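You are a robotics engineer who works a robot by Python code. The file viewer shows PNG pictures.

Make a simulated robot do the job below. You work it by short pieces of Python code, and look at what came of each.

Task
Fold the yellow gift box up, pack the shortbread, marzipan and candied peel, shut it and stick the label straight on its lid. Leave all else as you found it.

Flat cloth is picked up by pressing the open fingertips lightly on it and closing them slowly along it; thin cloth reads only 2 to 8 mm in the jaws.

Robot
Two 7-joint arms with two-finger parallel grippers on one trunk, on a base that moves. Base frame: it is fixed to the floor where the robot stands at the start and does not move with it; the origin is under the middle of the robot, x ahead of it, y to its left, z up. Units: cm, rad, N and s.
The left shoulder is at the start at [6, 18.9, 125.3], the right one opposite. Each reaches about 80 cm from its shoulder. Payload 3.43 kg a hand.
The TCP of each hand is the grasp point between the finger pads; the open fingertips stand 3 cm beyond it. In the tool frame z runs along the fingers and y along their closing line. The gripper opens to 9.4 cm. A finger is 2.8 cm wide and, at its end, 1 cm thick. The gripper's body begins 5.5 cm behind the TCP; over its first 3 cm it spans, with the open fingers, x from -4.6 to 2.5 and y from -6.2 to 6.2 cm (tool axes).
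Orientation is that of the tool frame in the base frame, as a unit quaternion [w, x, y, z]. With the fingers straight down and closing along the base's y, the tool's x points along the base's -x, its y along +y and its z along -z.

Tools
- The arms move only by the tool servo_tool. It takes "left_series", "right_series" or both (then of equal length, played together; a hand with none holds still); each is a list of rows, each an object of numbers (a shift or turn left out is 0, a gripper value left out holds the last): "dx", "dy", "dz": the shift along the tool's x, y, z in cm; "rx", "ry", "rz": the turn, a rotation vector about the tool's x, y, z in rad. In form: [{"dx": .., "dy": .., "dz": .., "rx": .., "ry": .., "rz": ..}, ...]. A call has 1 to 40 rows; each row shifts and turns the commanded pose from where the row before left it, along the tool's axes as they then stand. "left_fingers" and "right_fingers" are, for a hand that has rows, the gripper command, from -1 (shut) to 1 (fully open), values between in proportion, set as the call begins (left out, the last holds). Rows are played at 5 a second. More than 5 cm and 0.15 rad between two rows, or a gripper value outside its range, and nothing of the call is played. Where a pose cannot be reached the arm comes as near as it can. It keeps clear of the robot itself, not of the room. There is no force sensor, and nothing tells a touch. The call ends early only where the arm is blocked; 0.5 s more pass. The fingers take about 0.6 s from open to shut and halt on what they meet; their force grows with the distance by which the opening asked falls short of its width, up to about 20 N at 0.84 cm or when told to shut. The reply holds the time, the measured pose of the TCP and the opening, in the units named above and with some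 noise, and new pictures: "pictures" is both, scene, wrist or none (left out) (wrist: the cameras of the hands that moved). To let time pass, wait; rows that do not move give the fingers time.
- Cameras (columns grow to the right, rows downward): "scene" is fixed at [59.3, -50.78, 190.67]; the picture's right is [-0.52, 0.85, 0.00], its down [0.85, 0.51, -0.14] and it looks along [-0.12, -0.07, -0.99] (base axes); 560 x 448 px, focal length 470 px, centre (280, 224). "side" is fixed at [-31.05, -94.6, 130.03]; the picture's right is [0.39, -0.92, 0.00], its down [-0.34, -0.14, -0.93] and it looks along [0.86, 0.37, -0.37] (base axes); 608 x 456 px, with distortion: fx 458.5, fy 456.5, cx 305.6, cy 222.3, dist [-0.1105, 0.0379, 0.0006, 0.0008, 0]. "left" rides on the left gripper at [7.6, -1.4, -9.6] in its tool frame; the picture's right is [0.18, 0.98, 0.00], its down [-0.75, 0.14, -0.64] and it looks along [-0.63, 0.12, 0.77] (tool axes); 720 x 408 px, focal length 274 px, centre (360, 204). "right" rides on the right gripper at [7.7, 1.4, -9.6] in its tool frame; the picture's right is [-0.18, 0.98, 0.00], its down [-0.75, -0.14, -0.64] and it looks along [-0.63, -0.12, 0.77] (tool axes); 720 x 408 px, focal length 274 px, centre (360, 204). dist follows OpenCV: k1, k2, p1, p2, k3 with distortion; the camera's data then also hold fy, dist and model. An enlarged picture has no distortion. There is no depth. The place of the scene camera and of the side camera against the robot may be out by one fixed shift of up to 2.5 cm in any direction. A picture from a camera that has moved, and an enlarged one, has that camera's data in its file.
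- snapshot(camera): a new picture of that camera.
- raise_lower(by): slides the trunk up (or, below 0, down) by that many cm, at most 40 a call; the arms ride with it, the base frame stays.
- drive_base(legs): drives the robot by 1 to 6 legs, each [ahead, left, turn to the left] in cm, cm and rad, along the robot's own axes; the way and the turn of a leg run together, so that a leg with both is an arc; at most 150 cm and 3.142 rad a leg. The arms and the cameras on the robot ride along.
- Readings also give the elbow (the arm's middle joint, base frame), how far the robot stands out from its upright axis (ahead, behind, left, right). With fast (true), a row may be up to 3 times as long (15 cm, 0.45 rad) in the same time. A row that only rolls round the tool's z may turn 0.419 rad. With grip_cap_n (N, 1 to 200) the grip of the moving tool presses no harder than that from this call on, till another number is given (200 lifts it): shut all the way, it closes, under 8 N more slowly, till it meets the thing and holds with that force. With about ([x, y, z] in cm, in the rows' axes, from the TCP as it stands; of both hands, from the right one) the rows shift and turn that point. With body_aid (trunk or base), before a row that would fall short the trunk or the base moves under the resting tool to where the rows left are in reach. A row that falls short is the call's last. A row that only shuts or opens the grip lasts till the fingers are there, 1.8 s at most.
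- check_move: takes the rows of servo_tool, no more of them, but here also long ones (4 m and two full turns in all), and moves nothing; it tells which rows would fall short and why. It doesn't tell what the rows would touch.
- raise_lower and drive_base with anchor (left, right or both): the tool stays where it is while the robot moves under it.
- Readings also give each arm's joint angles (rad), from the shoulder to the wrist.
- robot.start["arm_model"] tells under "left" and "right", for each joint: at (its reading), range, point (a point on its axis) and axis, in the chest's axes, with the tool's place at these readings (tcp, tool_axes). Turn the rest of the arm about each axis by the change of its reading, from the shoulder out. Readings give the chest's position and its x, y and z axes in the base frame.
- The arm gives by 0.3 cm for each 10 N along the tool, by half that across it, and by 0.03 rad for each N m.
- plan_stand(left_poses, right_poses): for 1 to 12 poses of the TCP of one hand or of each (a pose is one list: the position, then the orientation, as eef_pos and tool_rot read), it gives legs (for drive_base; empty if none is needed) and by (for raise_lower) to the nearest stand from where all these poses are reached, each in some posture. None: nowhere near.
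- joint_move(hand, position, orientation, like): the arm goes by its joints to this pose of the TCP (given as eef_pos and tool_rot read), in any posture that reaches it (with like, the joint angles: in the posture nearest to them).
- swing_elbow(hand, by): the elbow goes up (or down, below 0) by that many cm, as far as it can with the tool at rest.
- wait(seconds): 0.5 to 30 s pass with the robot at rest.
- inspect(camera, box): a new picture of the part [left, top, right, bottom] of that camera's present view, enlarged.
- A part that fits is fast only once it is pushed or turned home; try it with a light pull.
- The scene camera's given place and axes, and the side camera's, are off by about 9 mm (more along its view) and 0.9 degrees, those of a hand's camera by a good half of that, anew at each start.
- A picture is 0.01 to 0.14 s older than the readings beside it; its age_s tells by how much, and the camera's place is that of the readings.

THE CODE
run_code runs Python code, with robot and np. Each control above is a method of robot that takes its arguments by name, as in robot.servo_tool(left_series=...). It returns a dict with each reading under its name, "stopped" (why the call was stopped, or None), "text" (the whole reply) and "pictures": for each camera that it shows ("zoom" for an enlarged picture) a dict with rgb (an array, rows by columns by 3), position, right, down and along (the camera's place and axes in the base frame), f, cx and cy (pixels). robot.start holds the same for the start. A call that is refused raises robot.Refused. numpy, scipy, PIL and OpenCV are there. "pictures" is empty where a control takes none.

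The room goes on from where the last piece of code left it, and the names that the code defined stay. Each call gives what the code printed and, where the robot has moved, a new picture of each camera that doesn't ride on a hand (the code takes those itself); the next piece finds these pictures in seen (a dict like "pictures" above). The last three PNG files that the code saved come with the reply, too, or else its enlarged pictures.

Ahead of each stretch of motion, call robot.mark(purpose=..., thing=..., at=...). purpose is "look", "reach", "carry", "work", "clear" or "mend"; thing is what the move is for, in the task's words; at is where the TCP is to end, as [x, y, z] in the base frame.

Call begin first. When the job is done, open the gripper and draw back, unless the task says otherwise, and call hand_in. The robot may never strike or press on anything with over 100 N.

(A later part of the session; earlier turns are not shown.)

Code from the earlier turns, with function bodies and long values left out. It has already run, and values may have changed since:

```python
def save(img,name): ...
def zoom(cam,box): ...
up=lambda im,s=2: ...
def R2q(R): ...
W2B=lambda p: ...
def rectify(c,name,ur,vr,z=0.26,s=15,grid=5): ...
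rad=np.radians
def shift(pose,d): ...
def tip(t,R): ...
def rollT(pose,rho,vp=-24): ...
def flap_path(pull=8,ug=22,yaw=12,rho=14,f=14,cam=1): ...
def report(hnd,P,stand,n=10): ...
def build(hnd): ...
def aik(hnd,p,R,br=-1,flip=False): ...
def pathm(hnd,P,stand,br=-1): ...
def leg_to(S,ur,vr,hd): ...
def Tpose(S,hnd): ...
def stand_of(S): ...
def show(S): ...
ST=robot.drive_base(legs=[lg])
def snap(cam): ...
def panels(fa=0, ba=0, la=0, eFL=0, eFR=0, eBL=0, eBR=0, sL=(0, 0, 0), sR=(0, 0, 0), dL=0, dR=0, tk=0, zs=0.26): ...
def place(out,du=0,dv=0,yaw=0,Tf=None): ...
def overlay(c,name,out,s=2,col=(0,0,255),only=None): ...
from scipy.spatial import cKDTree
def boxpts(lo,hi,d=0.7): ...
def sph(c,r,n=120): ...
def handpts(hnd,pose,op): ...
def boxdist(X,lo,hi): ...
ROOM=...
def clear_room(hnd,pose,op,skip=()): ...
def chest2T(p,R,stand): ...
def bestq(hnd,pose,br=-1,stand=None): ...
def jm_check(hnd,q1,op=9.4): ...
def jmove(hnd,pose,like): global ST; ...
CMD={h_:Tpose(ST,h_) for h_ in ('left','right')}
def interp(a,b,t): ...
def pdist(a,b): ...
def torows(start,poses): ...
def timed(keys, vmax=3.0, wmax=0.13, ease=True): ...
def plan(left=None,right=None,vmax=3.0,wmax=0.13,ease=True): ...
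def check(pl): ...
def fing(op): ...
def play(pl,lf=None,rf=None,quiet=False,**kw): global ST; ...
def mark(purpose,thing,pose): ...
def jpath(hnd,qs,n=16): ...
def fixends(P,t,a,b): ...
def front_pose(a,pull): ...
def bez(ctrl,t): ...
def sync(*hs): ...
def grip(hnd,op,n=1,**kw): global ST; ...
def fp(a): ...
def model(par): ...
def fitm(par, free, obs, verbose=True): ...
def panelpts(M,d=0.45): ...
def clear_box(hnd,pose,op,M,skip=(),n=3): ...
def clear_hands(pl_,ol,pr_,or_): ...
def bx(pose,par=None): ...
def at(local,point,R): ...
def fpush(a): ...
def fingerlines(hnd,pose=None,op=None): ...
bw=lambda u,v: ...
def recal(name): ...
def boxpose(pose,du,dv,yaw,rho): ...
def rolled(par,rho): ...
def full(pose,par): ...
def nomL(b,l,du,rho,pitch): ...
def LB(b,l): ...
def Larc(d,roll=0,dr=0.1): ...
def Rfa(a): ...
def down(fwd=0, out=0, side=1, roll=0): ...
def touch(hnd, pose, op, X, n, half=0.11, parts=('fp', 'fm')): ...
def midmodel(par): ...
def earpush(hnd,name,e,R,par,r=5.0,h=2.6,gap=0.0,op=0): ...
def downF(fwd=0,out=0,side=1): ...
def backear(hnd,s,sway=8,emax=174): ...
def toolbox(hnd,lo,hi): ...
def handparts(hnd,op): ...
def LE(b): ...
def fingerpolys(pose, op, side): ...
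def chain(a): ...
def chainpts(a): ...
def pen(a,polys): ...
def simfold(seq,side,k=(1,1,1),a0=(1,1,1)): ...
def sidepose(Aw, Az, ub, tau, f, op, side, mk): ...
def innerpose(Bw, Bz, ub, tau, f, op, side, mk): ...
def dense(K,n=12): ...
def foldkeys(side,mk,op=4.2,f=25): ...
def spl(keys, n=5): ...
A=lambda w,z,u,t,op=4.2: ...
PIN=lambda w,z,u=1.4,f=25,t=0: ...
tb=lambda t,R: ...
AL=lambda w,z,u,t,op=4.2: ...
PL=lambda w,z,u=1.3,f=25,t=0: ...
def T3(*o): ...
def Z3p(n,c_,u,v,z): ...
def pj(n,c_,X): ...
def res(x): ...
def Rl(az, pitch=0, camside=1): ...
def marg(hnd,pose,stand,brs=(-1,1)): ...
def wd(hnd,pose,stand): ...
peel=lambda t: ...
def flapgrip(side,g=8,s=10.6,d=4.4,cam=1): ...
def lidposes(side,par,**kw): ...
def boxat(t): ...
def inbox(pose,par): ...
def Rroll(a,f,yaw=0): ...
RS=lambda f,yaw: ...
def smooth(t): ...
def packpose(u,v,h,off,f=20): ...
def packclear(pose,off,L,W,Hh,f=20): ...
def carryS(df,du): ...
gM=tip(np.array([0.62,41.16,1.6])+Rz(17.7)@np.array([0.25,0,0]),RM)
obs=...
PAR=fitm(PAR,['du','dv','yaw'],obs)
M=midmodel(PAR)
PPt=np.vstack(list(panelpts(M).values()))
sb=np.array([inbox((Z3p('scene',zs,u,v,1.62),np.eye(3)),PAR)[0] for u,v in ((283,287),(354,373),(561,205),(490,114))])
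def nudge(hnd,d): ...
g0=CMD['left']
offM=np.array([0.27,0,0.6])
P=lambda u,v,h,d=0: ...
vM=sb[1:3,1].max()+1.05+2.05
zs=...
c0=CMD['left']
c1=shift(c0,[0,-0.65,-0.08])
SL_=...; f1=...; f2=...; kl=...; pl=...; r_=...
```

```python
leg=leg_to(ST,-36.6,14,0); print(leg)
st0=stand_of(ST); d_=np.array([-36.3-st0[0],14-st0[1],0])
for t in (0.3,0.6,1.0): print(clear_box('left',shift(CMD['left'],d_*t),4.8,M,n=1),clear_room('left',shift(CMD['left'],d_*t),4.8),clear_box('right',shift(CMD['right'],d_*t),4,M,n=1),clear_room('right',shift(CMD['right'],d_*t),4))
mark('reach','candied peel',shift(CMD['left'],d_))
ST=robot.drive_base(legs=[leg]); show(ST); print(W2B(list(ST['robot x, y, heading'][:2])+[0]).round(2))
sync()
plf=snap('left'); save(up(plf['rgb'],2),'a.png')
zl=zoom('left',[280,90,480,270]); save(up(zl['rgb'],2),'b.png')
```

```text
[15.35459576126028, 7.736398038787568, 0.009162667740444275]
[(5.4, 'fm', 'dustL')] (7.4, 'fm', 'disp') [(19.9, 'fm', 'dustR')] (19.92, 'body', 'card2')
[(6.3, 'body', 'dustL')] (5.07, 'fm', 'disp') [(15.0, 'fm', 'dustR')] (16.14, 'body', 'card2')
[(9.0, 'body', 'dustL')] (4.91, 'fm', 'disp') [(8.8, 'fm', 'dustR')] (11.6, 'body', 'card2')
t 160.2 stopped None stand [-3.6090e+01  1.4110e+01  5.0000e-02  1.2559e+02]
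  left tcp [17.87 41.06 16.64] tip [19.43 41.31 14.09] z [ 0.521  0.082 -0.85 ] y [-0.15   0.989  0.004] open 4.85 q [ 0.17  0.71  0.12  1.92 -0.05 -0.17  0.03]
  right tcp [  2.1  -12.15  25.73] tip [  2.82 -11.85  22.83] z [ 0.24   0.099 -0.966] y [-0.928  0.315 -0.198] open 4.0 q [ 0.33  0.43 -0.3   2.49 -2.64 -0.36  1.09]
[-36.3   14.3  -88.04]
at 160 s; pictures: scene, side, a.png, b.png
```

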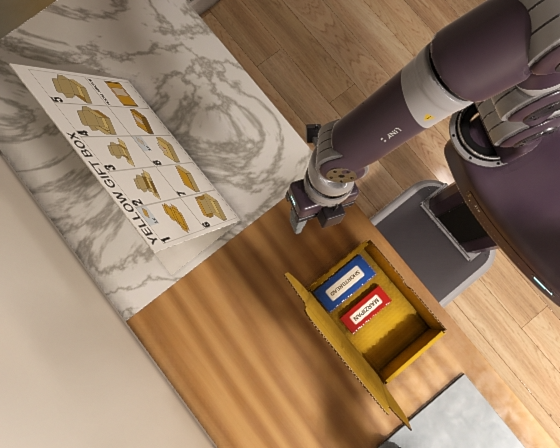

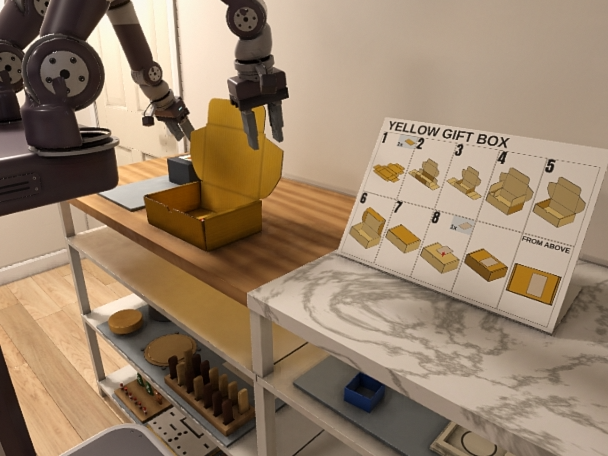

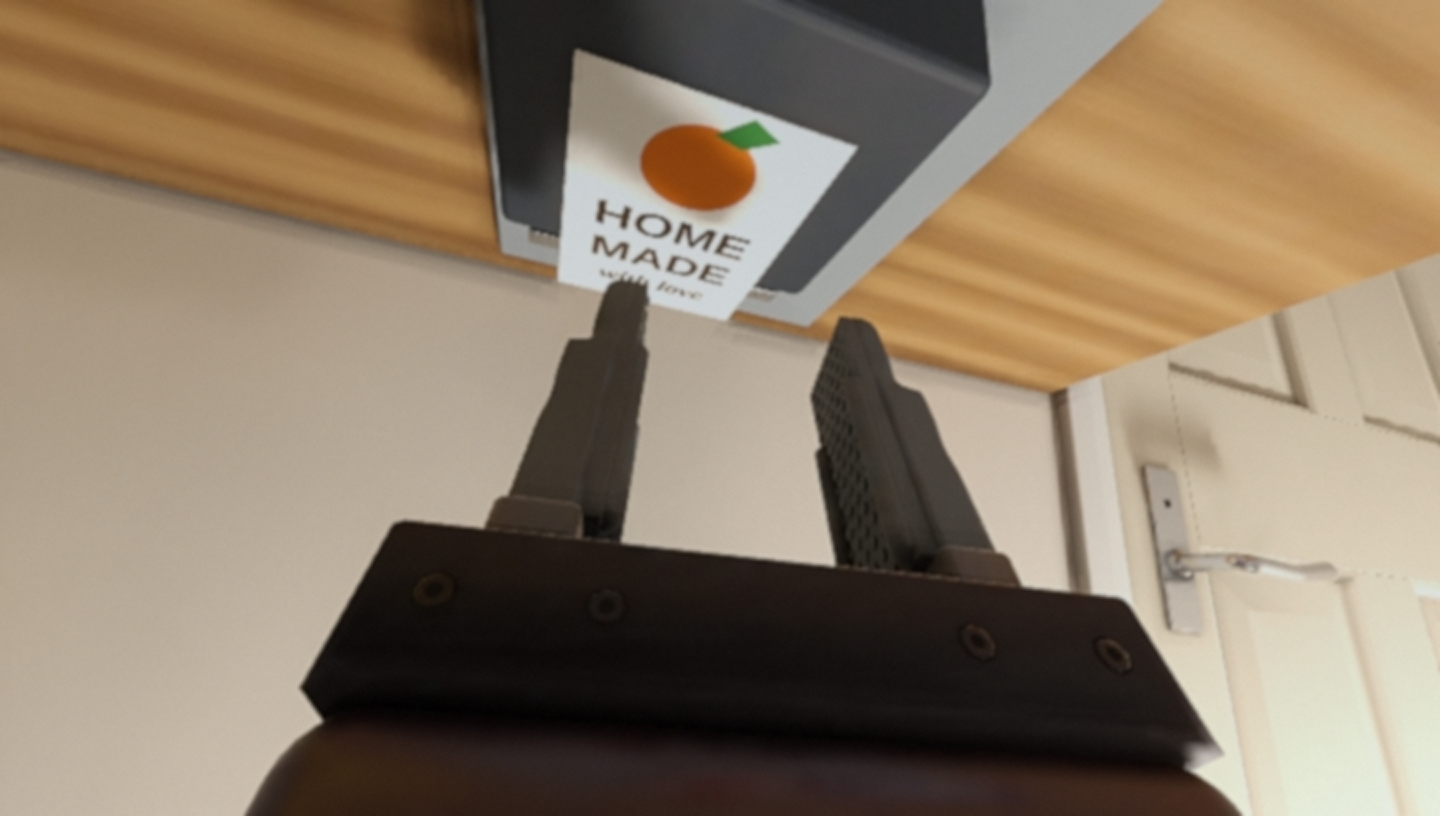

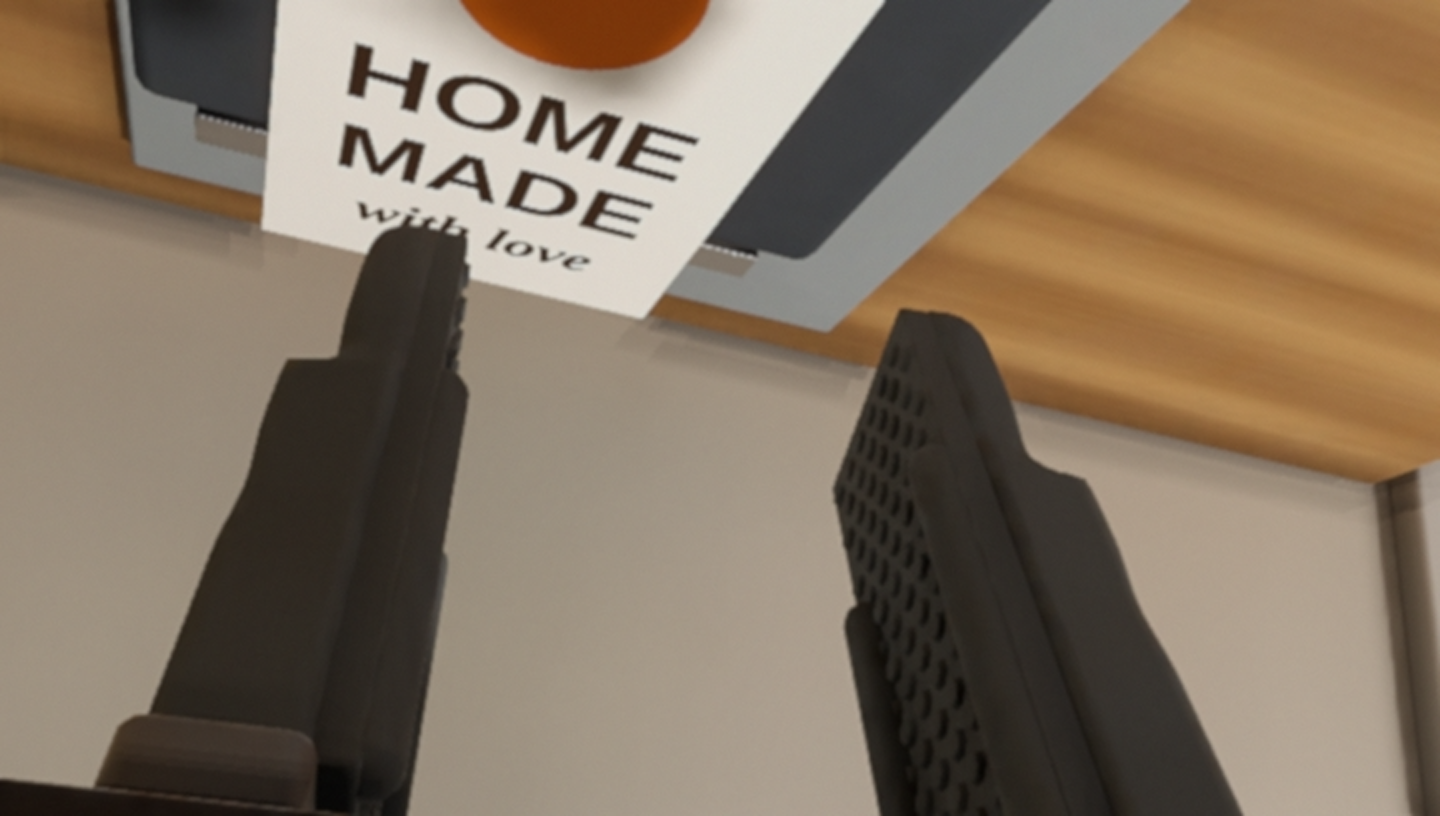

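```python
LabPic=plf; zl=zoom('left',[230,0,520,175]); LabZ=zl
save(rectify(zl,'left',(12,31),(31,48),z=8.35,s=45,grid=1),'a.png')
def peelpath(uh,zh,th,ug,tg,zg=1.85):
    ax=lambda u,z:np.array([u,40.85-(u-31.7)*np.tan(rad(11)),z])
    return [CMD['left'],tip([26,41.5,13.3],RS(29,6)),tip(ax(uh,zh),RS(th,-8))],[tip(ax(ug+0.1,6),RS((tg+th)/2-1,-11)),tip(ax(ug,zg),RS(tg,-11))]
for a in ((33.5,11,26,33.2,20),(33.5,11,28,33.5,22),(33.5,11,26,33.0,18)):
    k1,k2=peelpath(*a); S=spl(k1+k2,4); print(a,[round(marg('left',Q,stand_of(ST),(1,))[0],2) for Q in k1+k2],round(wd('left',k2[-1],stand_of(ST)),1),[clear_room('left',Q,7.4,skip=(('fp','tray'),('fm','tray'),('fp','table'),('fm','table'))) for Q in S[-9::2]])
    check(plan(left=S))
```

```text
(33.5, 11, 26, 33.2, 20) [0.6, 0.72, 0.42, 0.31, 0.24] 57.9 [(3.83, 'fm', 'label'), (3.03, 'fm', 'label'), (1.46, 'fm', 'label'), (0.6, 'fm', 'label'), (0.09, 'fm', 'label')]
check: left hand would fall short: row 7, 8, 9 (row 7: joint 5 at its end (1 is at the shoulder); short by 0.9 cm and 0.017 rad; another posture of the arm reaches the last pose; with body_aid the robot looks for a place from which the rows are in reach)
(33.5, 11, 28, 33.5, 22) [0.6, 0.72, 0.45, 0.38, 0.31] 57.5 [(3.82, 'fm', 'label'), (3.1, 'fm', 'label'), (1.59, 'fm', 'label'), (0.71, 'fm', 'label'), (0.17, 'fm', 'label')]
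check: left hand would fall short: row 3 (row 3: the arm can't take that pose from this posture; short by 2.4 cm and 0.017 rad; another posture of the arm reaches the last pose; with body_aid the robot looks for a place from which the rows are in reach)
(33.5, 11, 26, 33.0, 18) [0.6, 0.72, 0.42, 0.29, 0.2] 58.3 [(3.83, 'fm', 'label'), (2.94, 'fm', 'label'), (1.32, 'fm', 'label'), (0.52, 'fm', 'label'), (0.17, 'fm', 'label')]
check: left hand would fall short: row 7, 8, 9, 10 (row 7: joint 5 at its end (1 is at the shoulder); short by 1.4 cm and 0.035 rad; another posture of the arm reaches the last pose; with body_aid the robot looks for a place from which the rows are in reach)
at 160 s; pictures: scene, side, a.png
```

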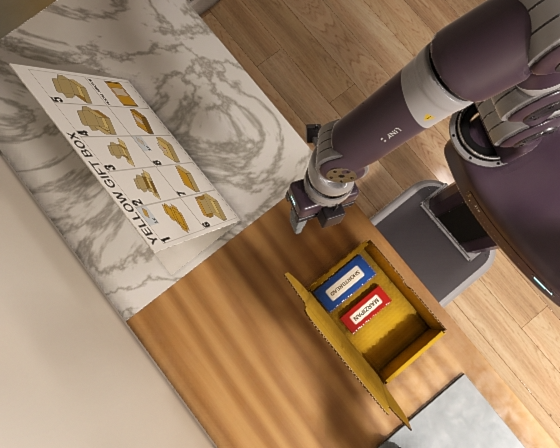

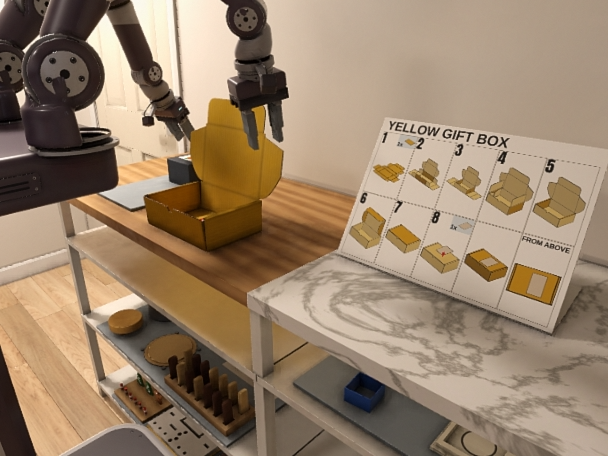

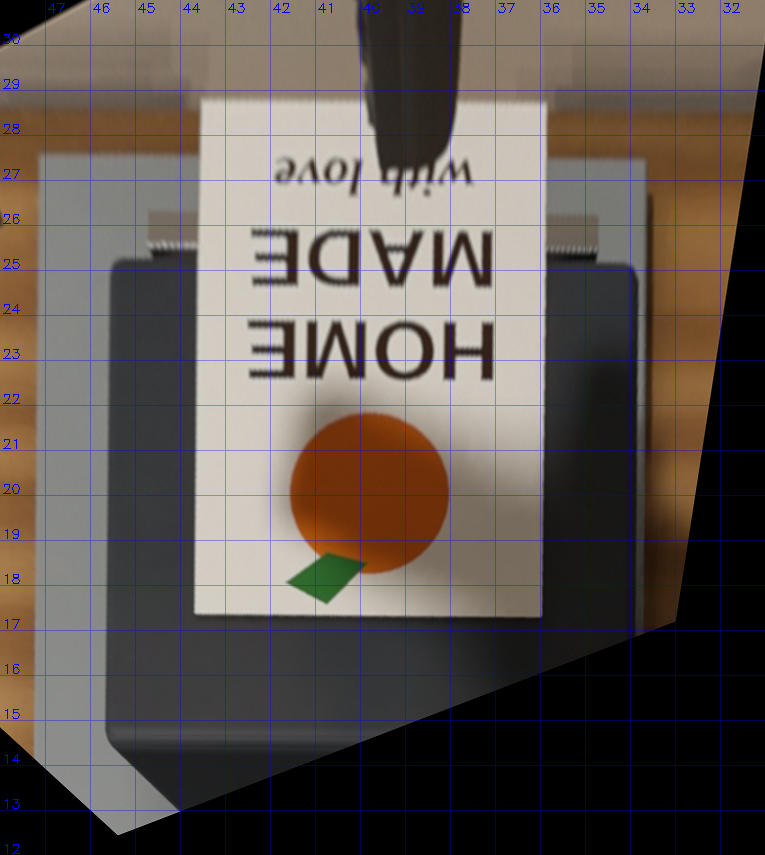

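```python
ROOM['label']=([25,35.7,8.25],[28.55,43.55,8.45]); ROOM['disp']=([14.3,33.7,0],[25.1,45.5,8.35]); ROOM['plate']=([25,34.7,7.9],[26.1,44.7,8.3])
ax=lambda u,z:np.array([u,40.85-(u-31.7)*np.tan(rad(11)),z])
st=stand_of(ST); sk=(('fp','tray'),('fm','tray'),('fp','table'),('fm','table'))
for tg in (15,18,20,22,25):
    for ug in np.arange(32.5,37,0.1):
        G=tip(ax(ug,1.8),RS(tg,-11)); c_=clear_room('left',G,6.8,skip=sk+(('cam','disp'),))
        if c_[0]>=0.8: break
    print(tg,round(ug,1),c_,clear_room('left',G,6.8,skip=sk),[(cz,round(wd('left',G,(*st[:3],cz)),1),round(marg('left',G,(*st[:3],cz),(1,))[0],2)) for cz in (125.5,122,119,116)])
for y1 in (8,9.5,11):
    k1=[CMD['left'],tip([27,42.5,13.3],RS(26,y1)),tip([31,42,12.4],RS(25.5,y1-6)),tip(ax(34.5,10.8),RS(26,-9))]
    pl=plan(left=spl(k1,4),vmax=2.6); print(y1,end=' '); check(pl)
```

```text
15 33.5 (0.82, 'fm', 'label') (0.82, 'fm', 'label') [(125.5, 59.8, -1.0), (122, 59.1, -0.02), (119, 58.7, 0.01), (116, 58.5, -0.02)]
18 33.9 (0.82, 'body', 'label') (0.82, 'body', 'label') [(125.5, 59.2, 0.07), (122, 58.5, 0.12), (119, 58.1, 0.12), (116, 57.8, 0.08)]
20 34.7 (0.82, 'body', 'label') (0.82, 'body', 'label') [(125.5, 59.3, 0.06), (122, 58.6, 0.15), (119, 58.1, 0.15), (116, 57.8, 0.11)]
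22 35.1 (0.81, 'body', 'label') (0.69, 'cam', 'disp') [(125.5, 59.0, 0.15), (122, 58.3, 0.19), (119, 57.8, 0.18), (116, 57.5, 0.18)]
25 35.6 (0.82, 'body', 'label') (-0.0, 'cam', 'disp') [(125.5, 58.6, 0.27), (122, 57.8, 0.27), (119, 57.3, 0.27), (116, 57.0, 0.27)]
8 check: left hand would fall short: row 3, 4 (row 3: the arm can't take that pose from this posture; short by 2.3 cm and 0.035 rad; another posture of the arm reaches the last pose; with body_aid the robot looks for a place from which the rows are in reach)
9.5 check: every row is in reach
11 check: every row is in reach
at 160 s; pictures: scene, side
```

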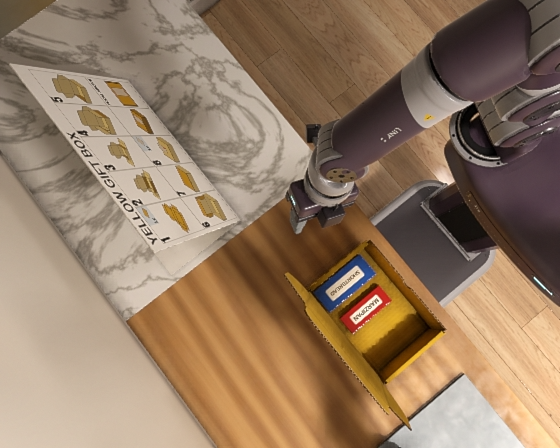

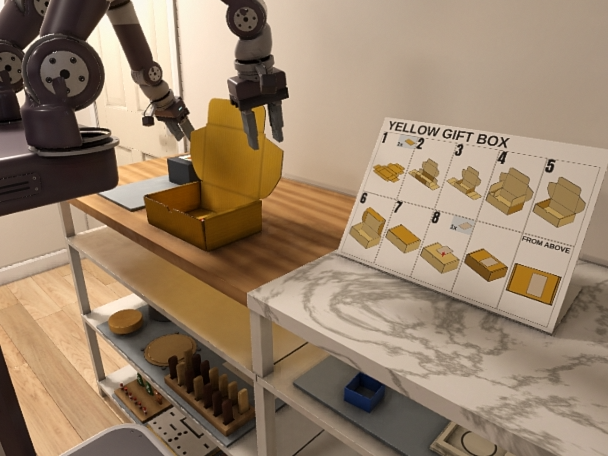

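```python
k1=[CMD['left'],tip([27,42.5,13.3],RS(26,10.3)),tip([31,42,12.4],RS(25.5,4)),tip(ax(34.5,10.8),RS(25,-9))]
pl=plan(left=spl(k1,4),vmax=2.6); r_=check(pl)
if r_['text'].startswith('every'):
    mark('reach','candied peel',k1[-1])
    play(pl,lf=7.0)
    plf=snap('left'); zl=zoom('left',[250,0,490,150]); save(up(plf['rgb'],2),'a.png'); save(up(zl['rgb'],2),'b.png')
    save(np.hstack([rectify(zl,'left',(24,42),(32,49),z=2.4,s=40,grid=1),rectify(zl,'left',(24,42),(32,49),z=8.35,s=40,grid=1)]),'c.png')
```

```text
check: every row is in reach
t 162.3 stopped None stand [-3.6100e+01  1.4100e+01  5.0000e-02  1.2559e+02]
  left tcp [33.35 40.47 13.54] tip [34.61 40.28 10.83] z [ 0.421 -0.063 -0.905] y [0.155 0.988 0.003] open 7.07 q [ 0.16  1.3  -0.12  1.    0.25  0.56 -0.51]
  right tcp [  2.07 -12.18  25.73] tip [  2.79 -11.88  22.83] z [ 0.24   0.099 -0.966] y [-0.928  0.315 -0.198] open 4.0 q [ 0.33  0.43 -0.3   2.49 -2.64 -0.36  1.09]
  err left [ 0.1  -0.03  0.02] rot [ 0.1 -0.2  0.1] rows 8
at 162 s; pictures: scene, side, a.png, b.png, c.png
```

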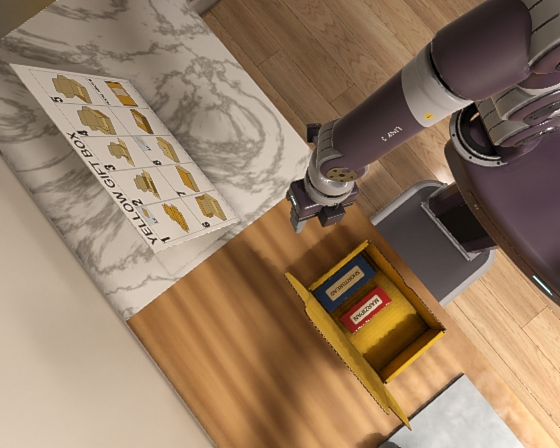

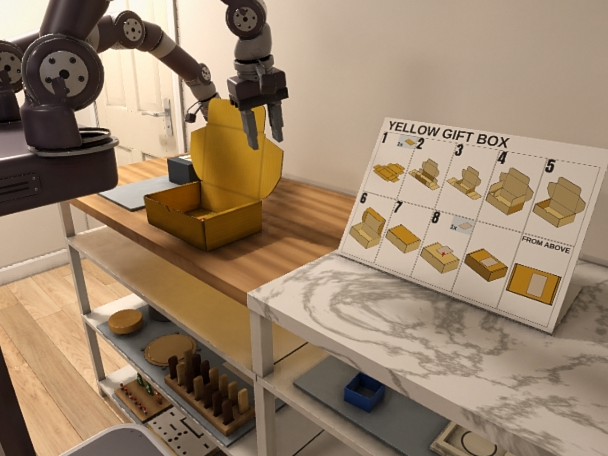

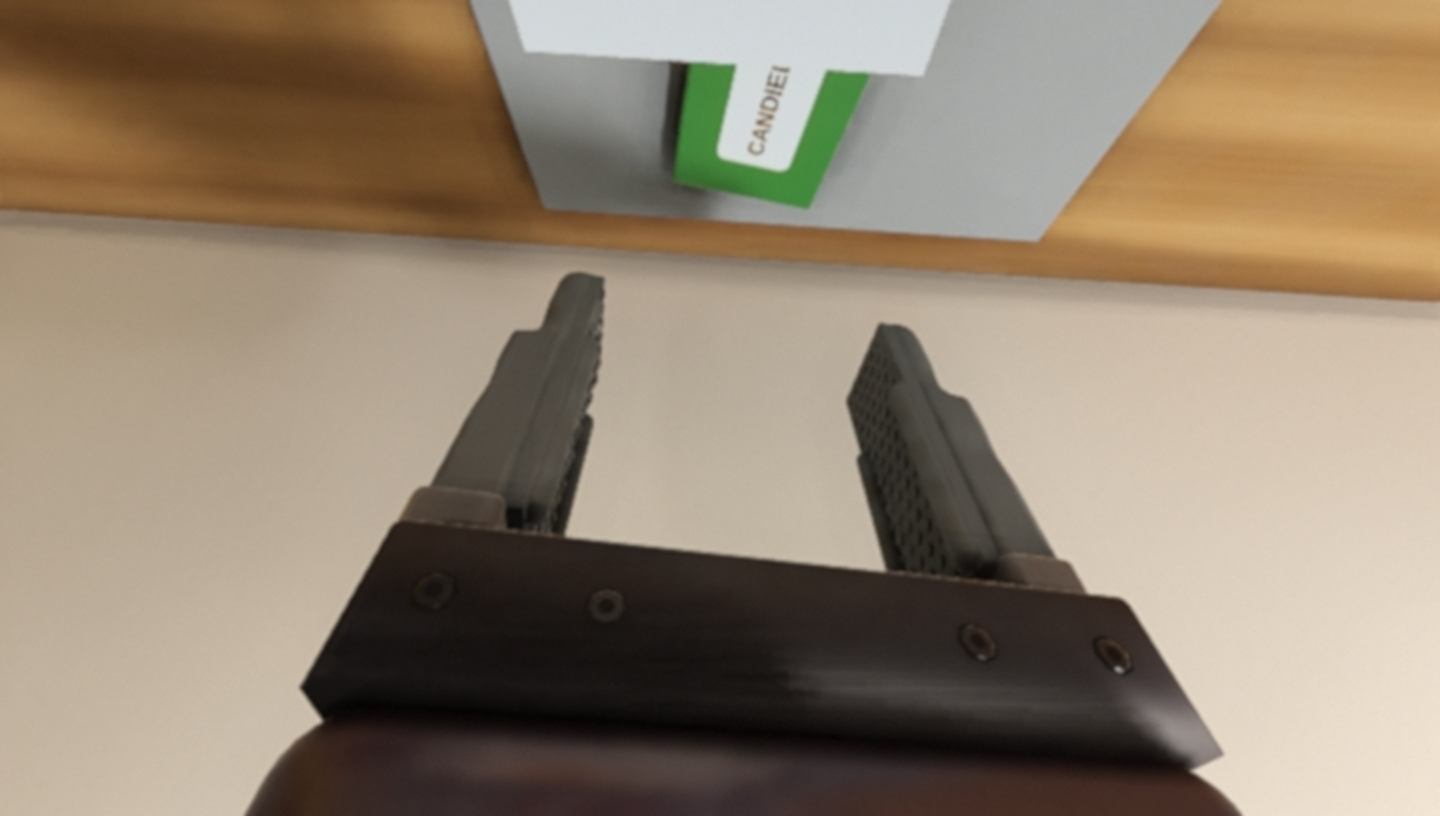

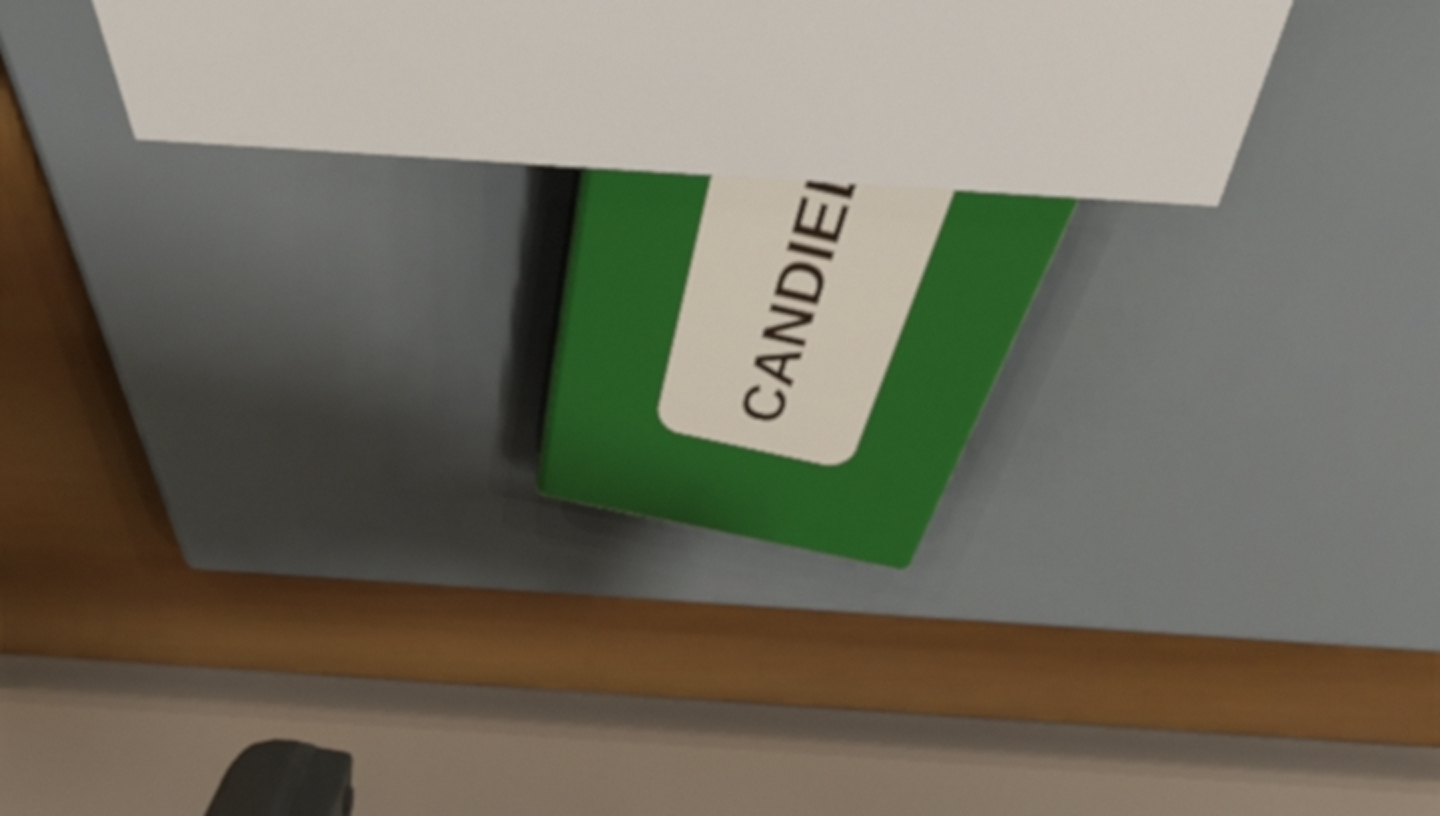

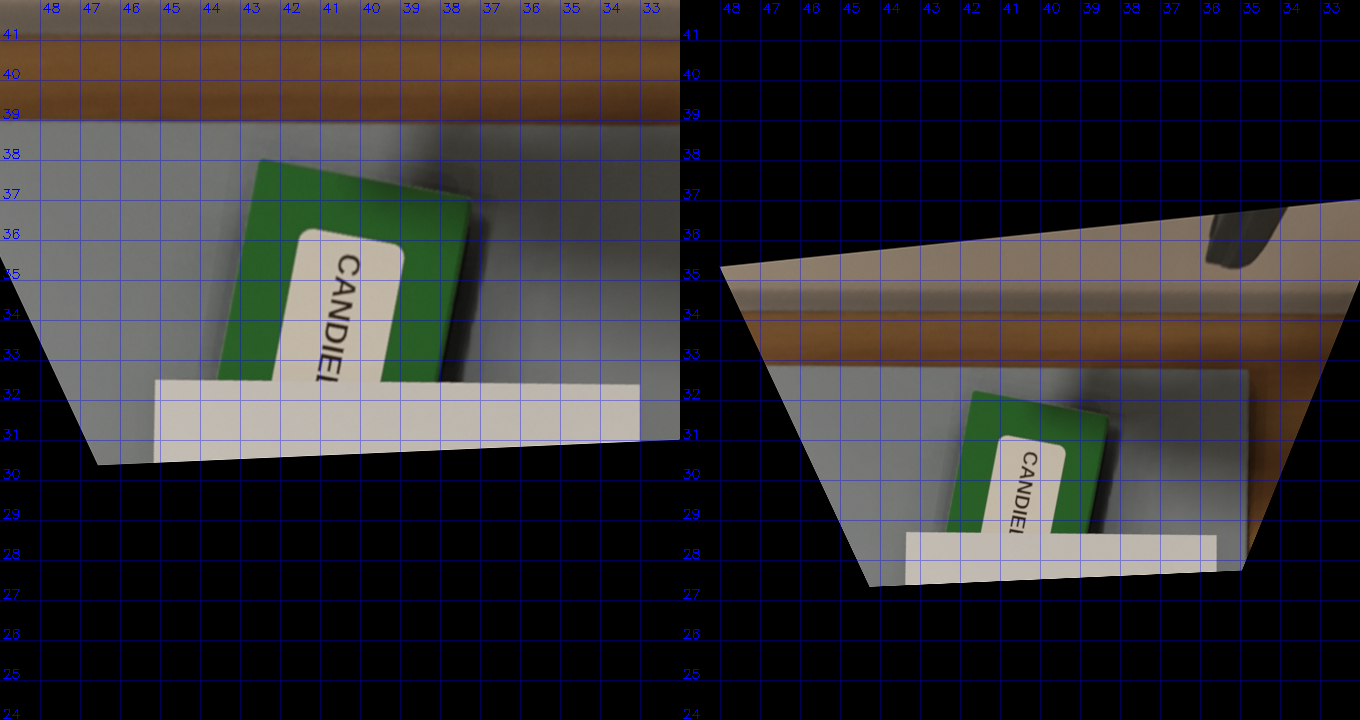

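```python
ROOM['label']=([25,35.6,8.25],[28.72,43.6,8.45])
ax=lambda u,z:np.array([u,39.9+(37.5-u)*np.tan(rad(10.8)),z])
mark('reach','candied peel',tip(ax(34.7,1.7),RS(19,-10.8)))
ST=robot.raise_lower(by=-5.5); show(ST)
for h_ in ('left','right'): CMD[h_]=shift(CMD[h_],[0,0,-5.5]); print(h_,(Tpose(ST,h_)[0]-CMD[h_][0]).round(2))
for tg,ug in ((17,34.3),(19,34.8),(21,35.2)):
    gP=tip(ax(ug,1.62),RS(tg,-10.8)); S=spl([CMD['left'],tip(ax(ug+0.1,3.4),RS(tg+1.5,-10.6)),gP],3)
    print(tg,ug,[clear_room('left',Q,7.0,skip=sk) for Q in S[::-2]],wd('left',gP,stand_of(ST))); check(plan(left=S,vmax=1.2))
```

```text
t 163.6 stopped None stand [-3.5990e+01  1.4030e+01  5.0000e-02  1.2014e+02]
  left tcp [33.26 40.38  7.95] tip [34.53 40.19  5.24] z [ 0.421 -0.063 -0.905] y [0.155 0.988 0.003] open 7.07 q [ 0.16  1.32 -0.17  1.03  0.26  0.55 -0.51]
  right tcp [  1.87 -12.13  20.37] tip [  2.59 -11.84  17.47] z [ 0.24   0.099 -0.966] y [-0.928  0.315 -0.198] open 4.0 q [ 0.33  0.44 -0.31  2.5  -2.63 -0.36  1.09]
left [ 0.01 -0.13 -0.07]
right [-0.23  0.02  0.14]
17 34.3 [(0.78, 'body', 'label'), (1.41, 'fm', 'label'), (1.62, 'fm', 'label')] 58.87903536308281
check: every row is in reach
19 34.8 [(0.79, 'body', 'label'), (1.68, 'fm', 'label'), (1.84, 'fm', 'label')] 58.6611558780499
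check: every row is in reach
21 35.2 [(0.74, 'cam', 'disp'), (1.67, 'body', 'label'), (1.99, 'fm', 'label')] 58.362656107528096
check: every row is in reach
at 164 s; pictures: scene, side
```

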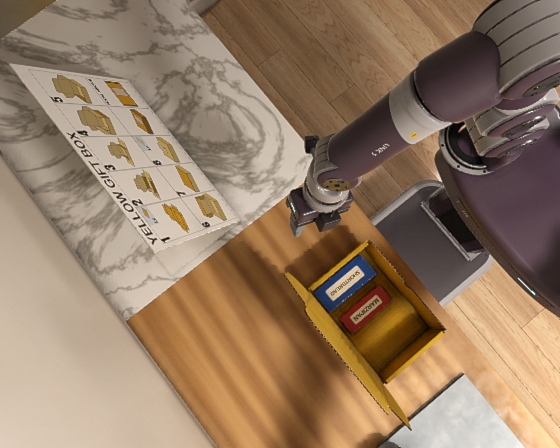

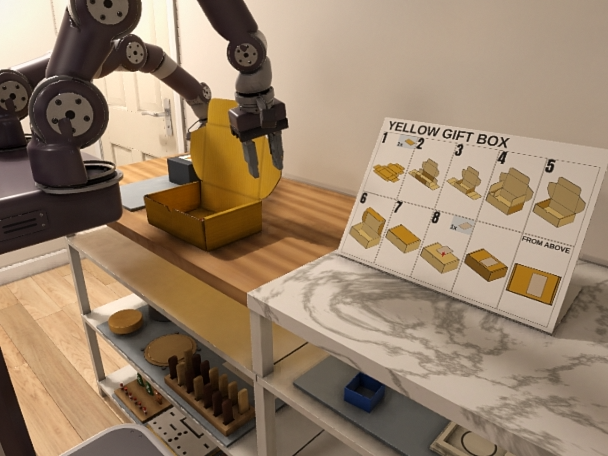

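```python
tg,ug=18.5,34.85
gP=tip(ax(ug,1.62),RS(tg,-10.8)); S=spl([CMD['left'],tip(ax(ug+0.1,3.4),RS(tg+1.5,-10.6)),gP],3)
pl=plan(left=S,vmax=1.0,wmax=0.05); r_=check(pl)
if r_['text'].startswith('every'):
    play(pl)
    plf=snap('left'); save(up(plf['rgb'],2),'a.png')
```

```text
check: every row is in reach
t 165.0 stopped None stand [-3.5940e+01  1.4020e+01  5.0000e-02  1.2014e+02]
  left tcp [33.96 40.47  4.37] tip [34.91 40.29  1.53] z [ 0.315 -0.06  -0.947] y [0.189 0.982 0.001] open 7.07 q [ 0.15  1.6  -0.23  0.62  0.14  0.86 -0.42]
  right tcp [  1.92 -12.15  20.34] tip [  2.64 -11.85  17.44] z [ 0.24   0.099 -0.966] y [-0.928  0.315 -0.198] open 4.0 q [ 0.33  0.44 -0.31  2.5  -2.63 -0.36  1.09]
  err left [ 0.04 -0.11 -0.09] rot [ 0.  -0.2 -0.1] rows 5
at 165 s; pictures: scene, side, a.png
```

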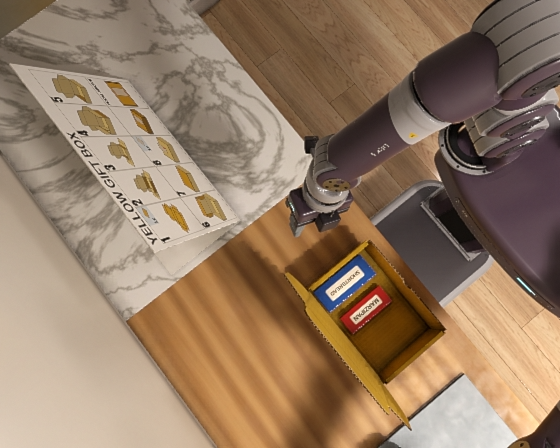

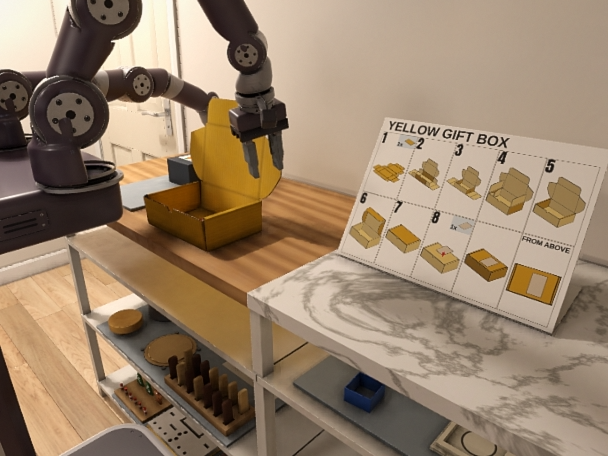

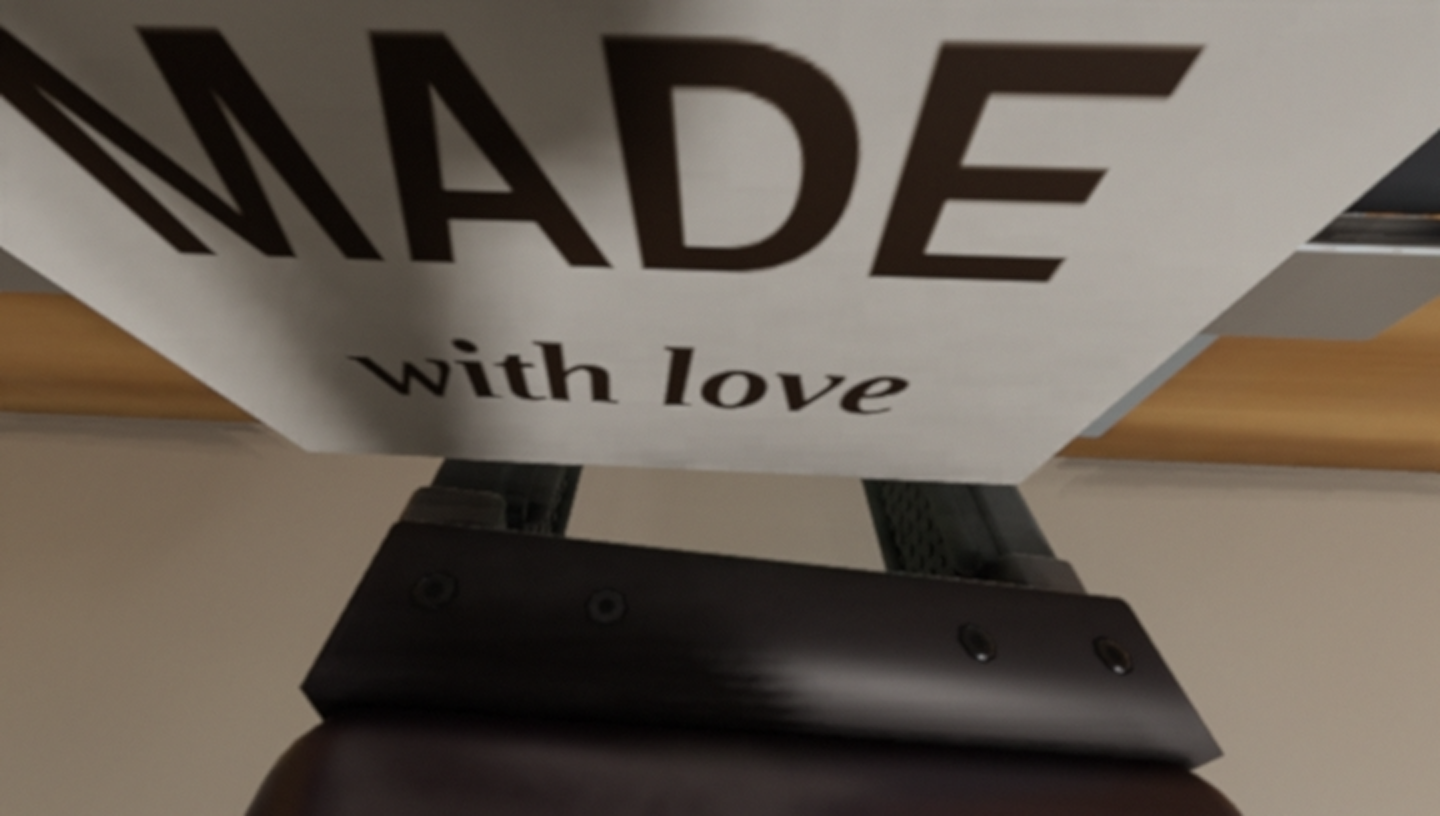

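```python
LabPic3=plf
play({'left':[CMD['left']]*3},lf=0,grip_cap_n=15)
zs=zoom('scene',[280,235,480,435]); save(overlay(zs,'scene',model(PAR),only=['base','front','out','dust']),'a.png')
print('label far corners',T3(('left',LabPic3,306,451),('left',zl,135,139),('left',LabPic,558,282)),T3(('left',LabPic3,1019,485),('left',zl,1219,206),('left',LabPic,728,320)))
```

```text
t 166.4 stopped None stand [-3.5950e+01  1.4020e+01  5.0000e-02  1.2013e+02]
  left tcp [34.04 40.57  4.39] tip [34.97 40.38  1.54] z [ 0.309 -0.062 -0.949] y [ 0.189  0.982 -0.002] open 5.43 q [ 0.15  1.62 -0.24  0.58  0.14  0.88 -0.42]
  right tcp [  1.91 -12.14  20.33] tip [  2.63 -11.85  17.43] z [ 0.24   0.099 -0.966] y [-0.928  0.315 -0.198] open 4.0 q [ 0.33  0.44 -0.31  2.5  -2.63 -0.36  1.09]
  err left [ 0.13 -0.02 -0.07] rot [-0.1  0.1 -0.1] rows 3
label far corners (array([28.59, 35.81,  8.47]), array([0.1 , 0.17, 0.08])) (array([28.58, 43.47,  8.48]), array([0.08, 0.15, 0.12]))
at 166 s; pictures: scene, side, a.png
```

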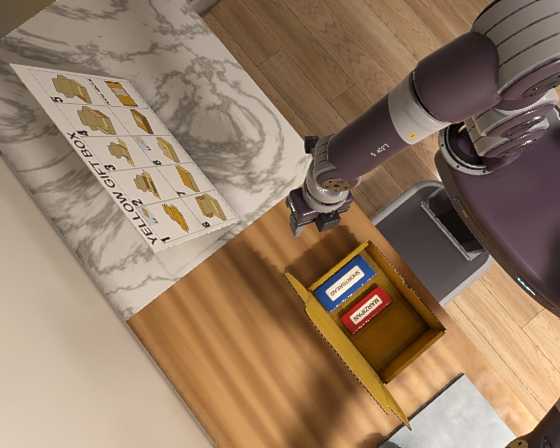

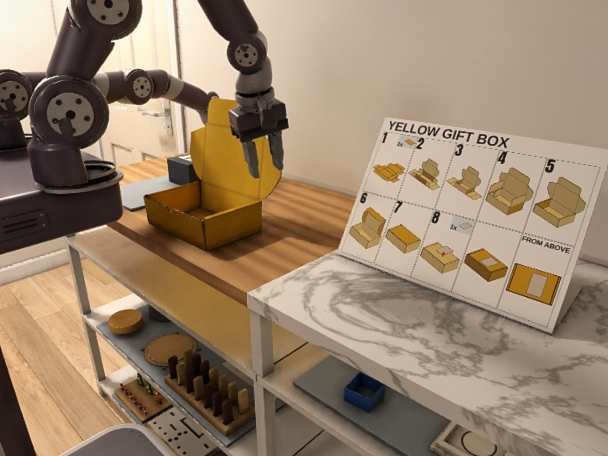

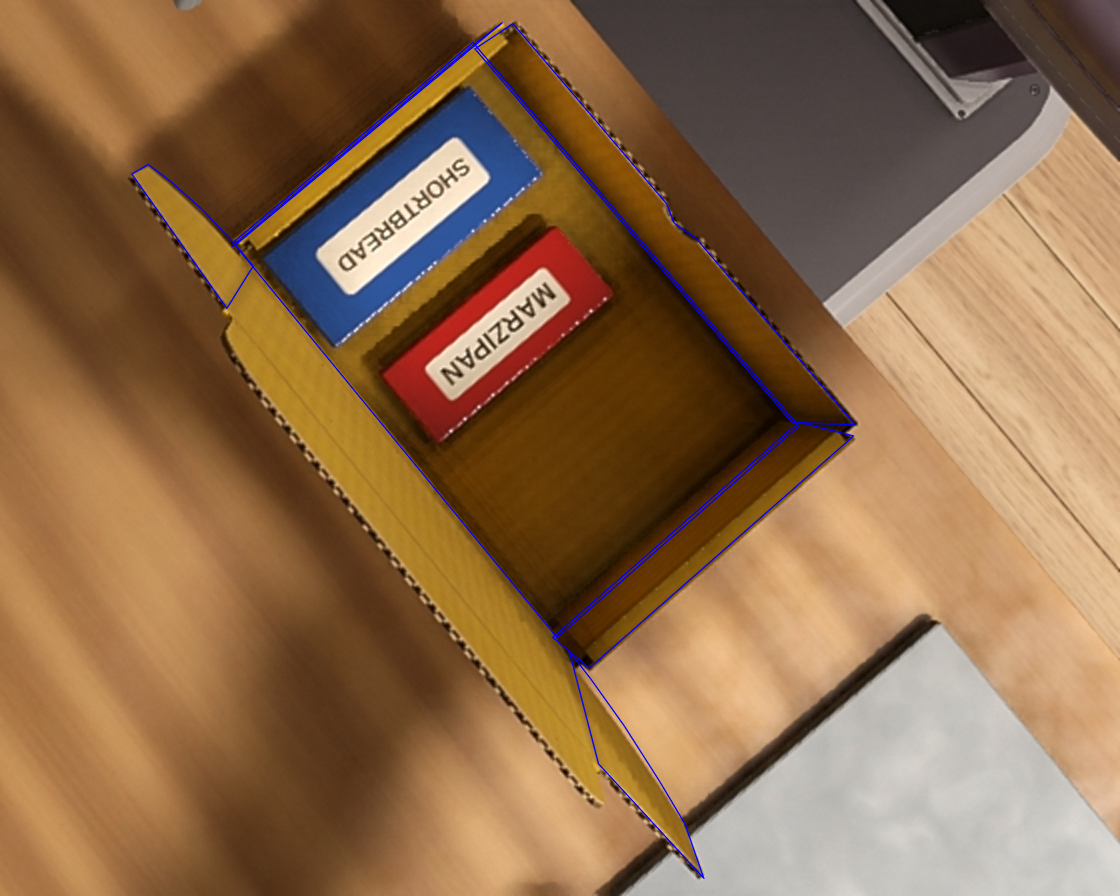

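```python
IB=lambda u,v,z=1.62:inbox((Z3p('scene',zs,u,v,z),np.eye(3)),PAR)[0][:2].round(2)
print('short',[IB(*a) for a in ((265,253),(337,346),(542,176),(469,86))]); mz=[IB(*a) for a in ((383,374),(440,442),(612,297),(554,226))]; print('marz',mz)
vP=max(mz[1][1],mz[2][1])+1.55+2.7; print(vP)
g0=CMD['left']; offP=np.array([2.55,0,0.56]); fP=18.5
P=lambda u,v,h,d=0:bx(tip(np.array([u,v,0.22+h])+offP,down(fP+d,0,1)))
def carryP(f1,f2,y1,y2):
    kl=[g0,tip([35.15,39.8,3.6],RS(20,-10)),tip([34.6,32,5.2],RS(22,-7)),tip([30.5,29.8,10.8],RS(22,-3)),tip([19,32,13.2],RS(f1,y1)),tip([7.5,31.5,13.2],RS(f2,y2)),P(0.6,vP+6.5,10.0,3),P(0.8,vP+0.7,6.6),P(0.9,vP+0.1,3),P(0.9,vP,0.05)]
    return spl(kl,4)
def packroom(pose,off,L,W,Hh,f):
    Rp=pose[1]@down(f,0,1).T; c=pose[0]+3*pose[1][:,2]-Rp@off; X=c+boxpts([-L/2,-W/2,0],[L/2,W/2,Hh],.4)@Rp.T
    return min((round(float(boxdist(X,*ROOM[k])),1),k) for k in ('disp','label','plate','wall'))
SL_=carryP(22,22,-1,-1)
for i in range(1,len(SL_),2): print(i,clear_box('left',SL_[i],5.4,M,n=1),packclear(SL_[i],offP,10.6,5.4,1.4,fP)[0],packroom(SL_[i],offP,10.6,5.4,1.4,fP),clear_room('left',SL_[i],5.4),clear_hands(SL_[i],5.4,CMD['right'],4)[0])
vm=[1.4]*4+[2.6]*8+[3.5]*12+[2.4]*4+[1.8]*4+[1.1]*4
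pl=plan(left=SL_,vmax=vm); print(len(pl['left'])); r_=check(pl)
```

```text
short [array([  6.82, -10.51]), array([ 6.98, -5.05]), array([-5.68, -4.94]), array([ -5.8 , -10.37])]
marz [array([ 6.15, -2.7 ]), array([6.12, 1.35]), array([-4.5 ,  1.43]), array([-4.57, -2.8 ])]
5.68
1 [(16.5, 'cam', 'dustL')] 23.4 (1.7, 'disp') (1.32, 'fm', 'tray') 50.9
3 [(16.0, 'cam', 'dustL')] 22.8 (1.8, 'disp') (2.17, 'fp', 'tray') 50.3
5 [(13.0, 'cam', 'dustL')] 20.8 (1.9, 'disp') (2.87, 'fm', 'tray') 46.8
7 [(9.6, 'cam', 'dustL')] 18.4 (1.8, 'disp') (3.21, 'fp', 'label') 42.4
9 [(6.7, 'cam', 'dustL')] 15.7 (0.5, 'disp') (3.01, 'fp', 'label') 39.8
11 [(4.1, 'cam', 'dustL')] 12.5 (1.6, 'disp') (2.82, 'fp', 'label') 38.2
13 [(2.4, 'cam', 'dustL')] 7.4 (3.4, 'disp') (3.89, 'fp', 'disp') 36.9
15 [(3.0, 'body', 'dustL')] 3.4 (4.0, 'disp') (4.33, 'fp', 'disp') 36.6
17 [(2.5, 'fm', 'dustL')] 4.0 (4.6, 'disp') (5.29, 'fp', 'disp') 36.2
19 [(2.3, 'fm', 'dustL')] 2.6 (6.0, 'disp') (7.65, 'fp', 'disp') 34.6
21 [(3.8, 'fm', 'dustL')] 2.2 (8.4, 'disp') (9.63, 'fp', 'disp') 30.0
23 [(3.4, 'fm', 'inL')] 2.5 (12.2, 'disp') (10.27, 'fm', 'table') 24.4
25 [(1.5, 'fp', 'inL')] 1.2 (15.1, 'disp') (8.86, 'fm', 'table') 21.0
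27 [(1.2, 'fp', 'inL')] 1.9 (16.9, 'disp') (6.94, 'fm', 'table') 18.7
29 [(1.3, 'fp', 'inL')] 1.7 (17.4, 'disp') (5.18, 'fp', 'table') 18.0
31 [(1.3, 'fp', 'inL')] 1.6 (17.4, 'disp') (3.34, 'fm', 'table') 17.9
33 [(1.3, 'fp', 'inL')] 1.5 (17.5, 'disp') (1.82, 'fp', 'table') 18.0
35 [(0.3, 'fm', 'base')] 0.9 (17.5, 'disp') (0.39, 'fm', 'table') 18.1
27
check: every row is in reach
at 166 s; pictures: scene, side
```

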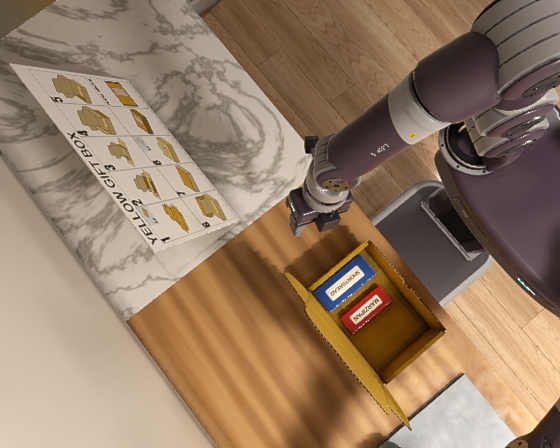

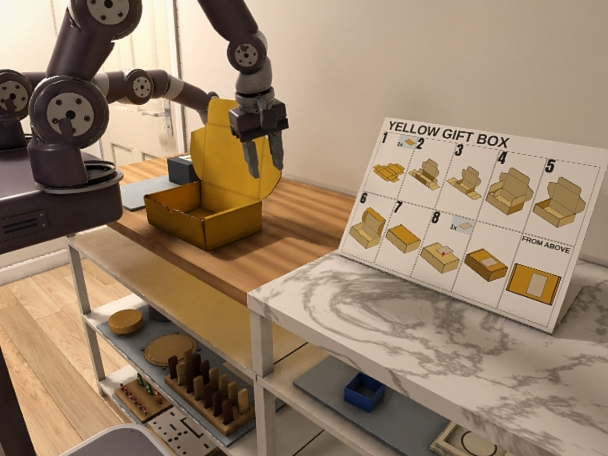

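```python
kl=[g0,tip([35.2,39.6,3.6],RS(20.5,-10)),tip([35.0,32,5.0],RS(23,-7)),tip([32.8,29.6,10.6],RS(24,-3)),tip([21,33.3,13.6],RS(22,-1)),tip([6.5,32.6,13.6],RS(22,-1)),P(0.3,vP+6,10.6,3),P(0.8,vP+0.5,6.8),P(0.9,vP+0.05,3),P(0.9,vP,0.05)]
SL_=spl(kl,4)
print([(clear_box('left',Q,5.4,M,n=1)[0][0],packclear(Q,offP,10.6,5.4,1.4,fP)[0],packroom(Q,offP,10.6,5.4,1.4,fP)[0]) for Q in SL_[:28]])
ok=min(min(clear_box('left',Q,5.4,M,n=1)[0][0],packclear(Q,offP,10.6,5.4,1.4,fP)[0],packroom(Q,offP,10.6,5.4,1.4,fP)[0]) for Q in SL_[:26])>1.5
pl=plan(left=SL_,vmax=vm); r_=check(pl)
if ok and r_['text'].startswith('every'):
    mark('carry','candied peel',SL_[-1])
    play(pl)
    plf=snap('left'); zs=zoom('scene',[280,235,480,435]); zd=zoom('side',[130,90,300,270])
    save(up(plf['rgb'],2),'a.png'); save(overlay(zs,'scene',model(PAR),only=['base','dust']),'b.png'); save(up(zd['rgb'],2),'c.png')
```

```text
[(16.6, 23.5, 1.6), (16.4, 23.3, 1.7), (16.2, 23.1, 1.8), (15.8, 22.8, 1.9), (14.5, 21.9, 2.0), (12.9, 20.9, 2.0), (11.3, 19.8, 2.1), (9.9, 18.8, 2.1), (8.8, 18.0, 2.0), (7.8, 17.1, 1.5), (6.8, 16.1, 1.3), (5.8, 14.9, 1.4), (4.5, 12.6, 2.6), (3.5, 9.9, 3.5), (3.7, 7.2, 4.0), (5.2, 5.3, 4.3), (3.6, 5.5, 4.7), (4.2, 5.7, 5.0), (4.0, 5.2, 5.5), (3.8, 3.9, 7.0), (4.1, 3.0, 8.0), (4.7, 3.1, 9.2), (4.4, 3.2, 10.9), (4.2, 3.0, 12.9), (2.9, 2.4, 14.2), (1.9, 1.7, 15.5), (1.1, 1.8, 16.4), (1.4, 1.9, 17.1)]
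check: every row is in reach
at 166 s; pictures: scene, side
```

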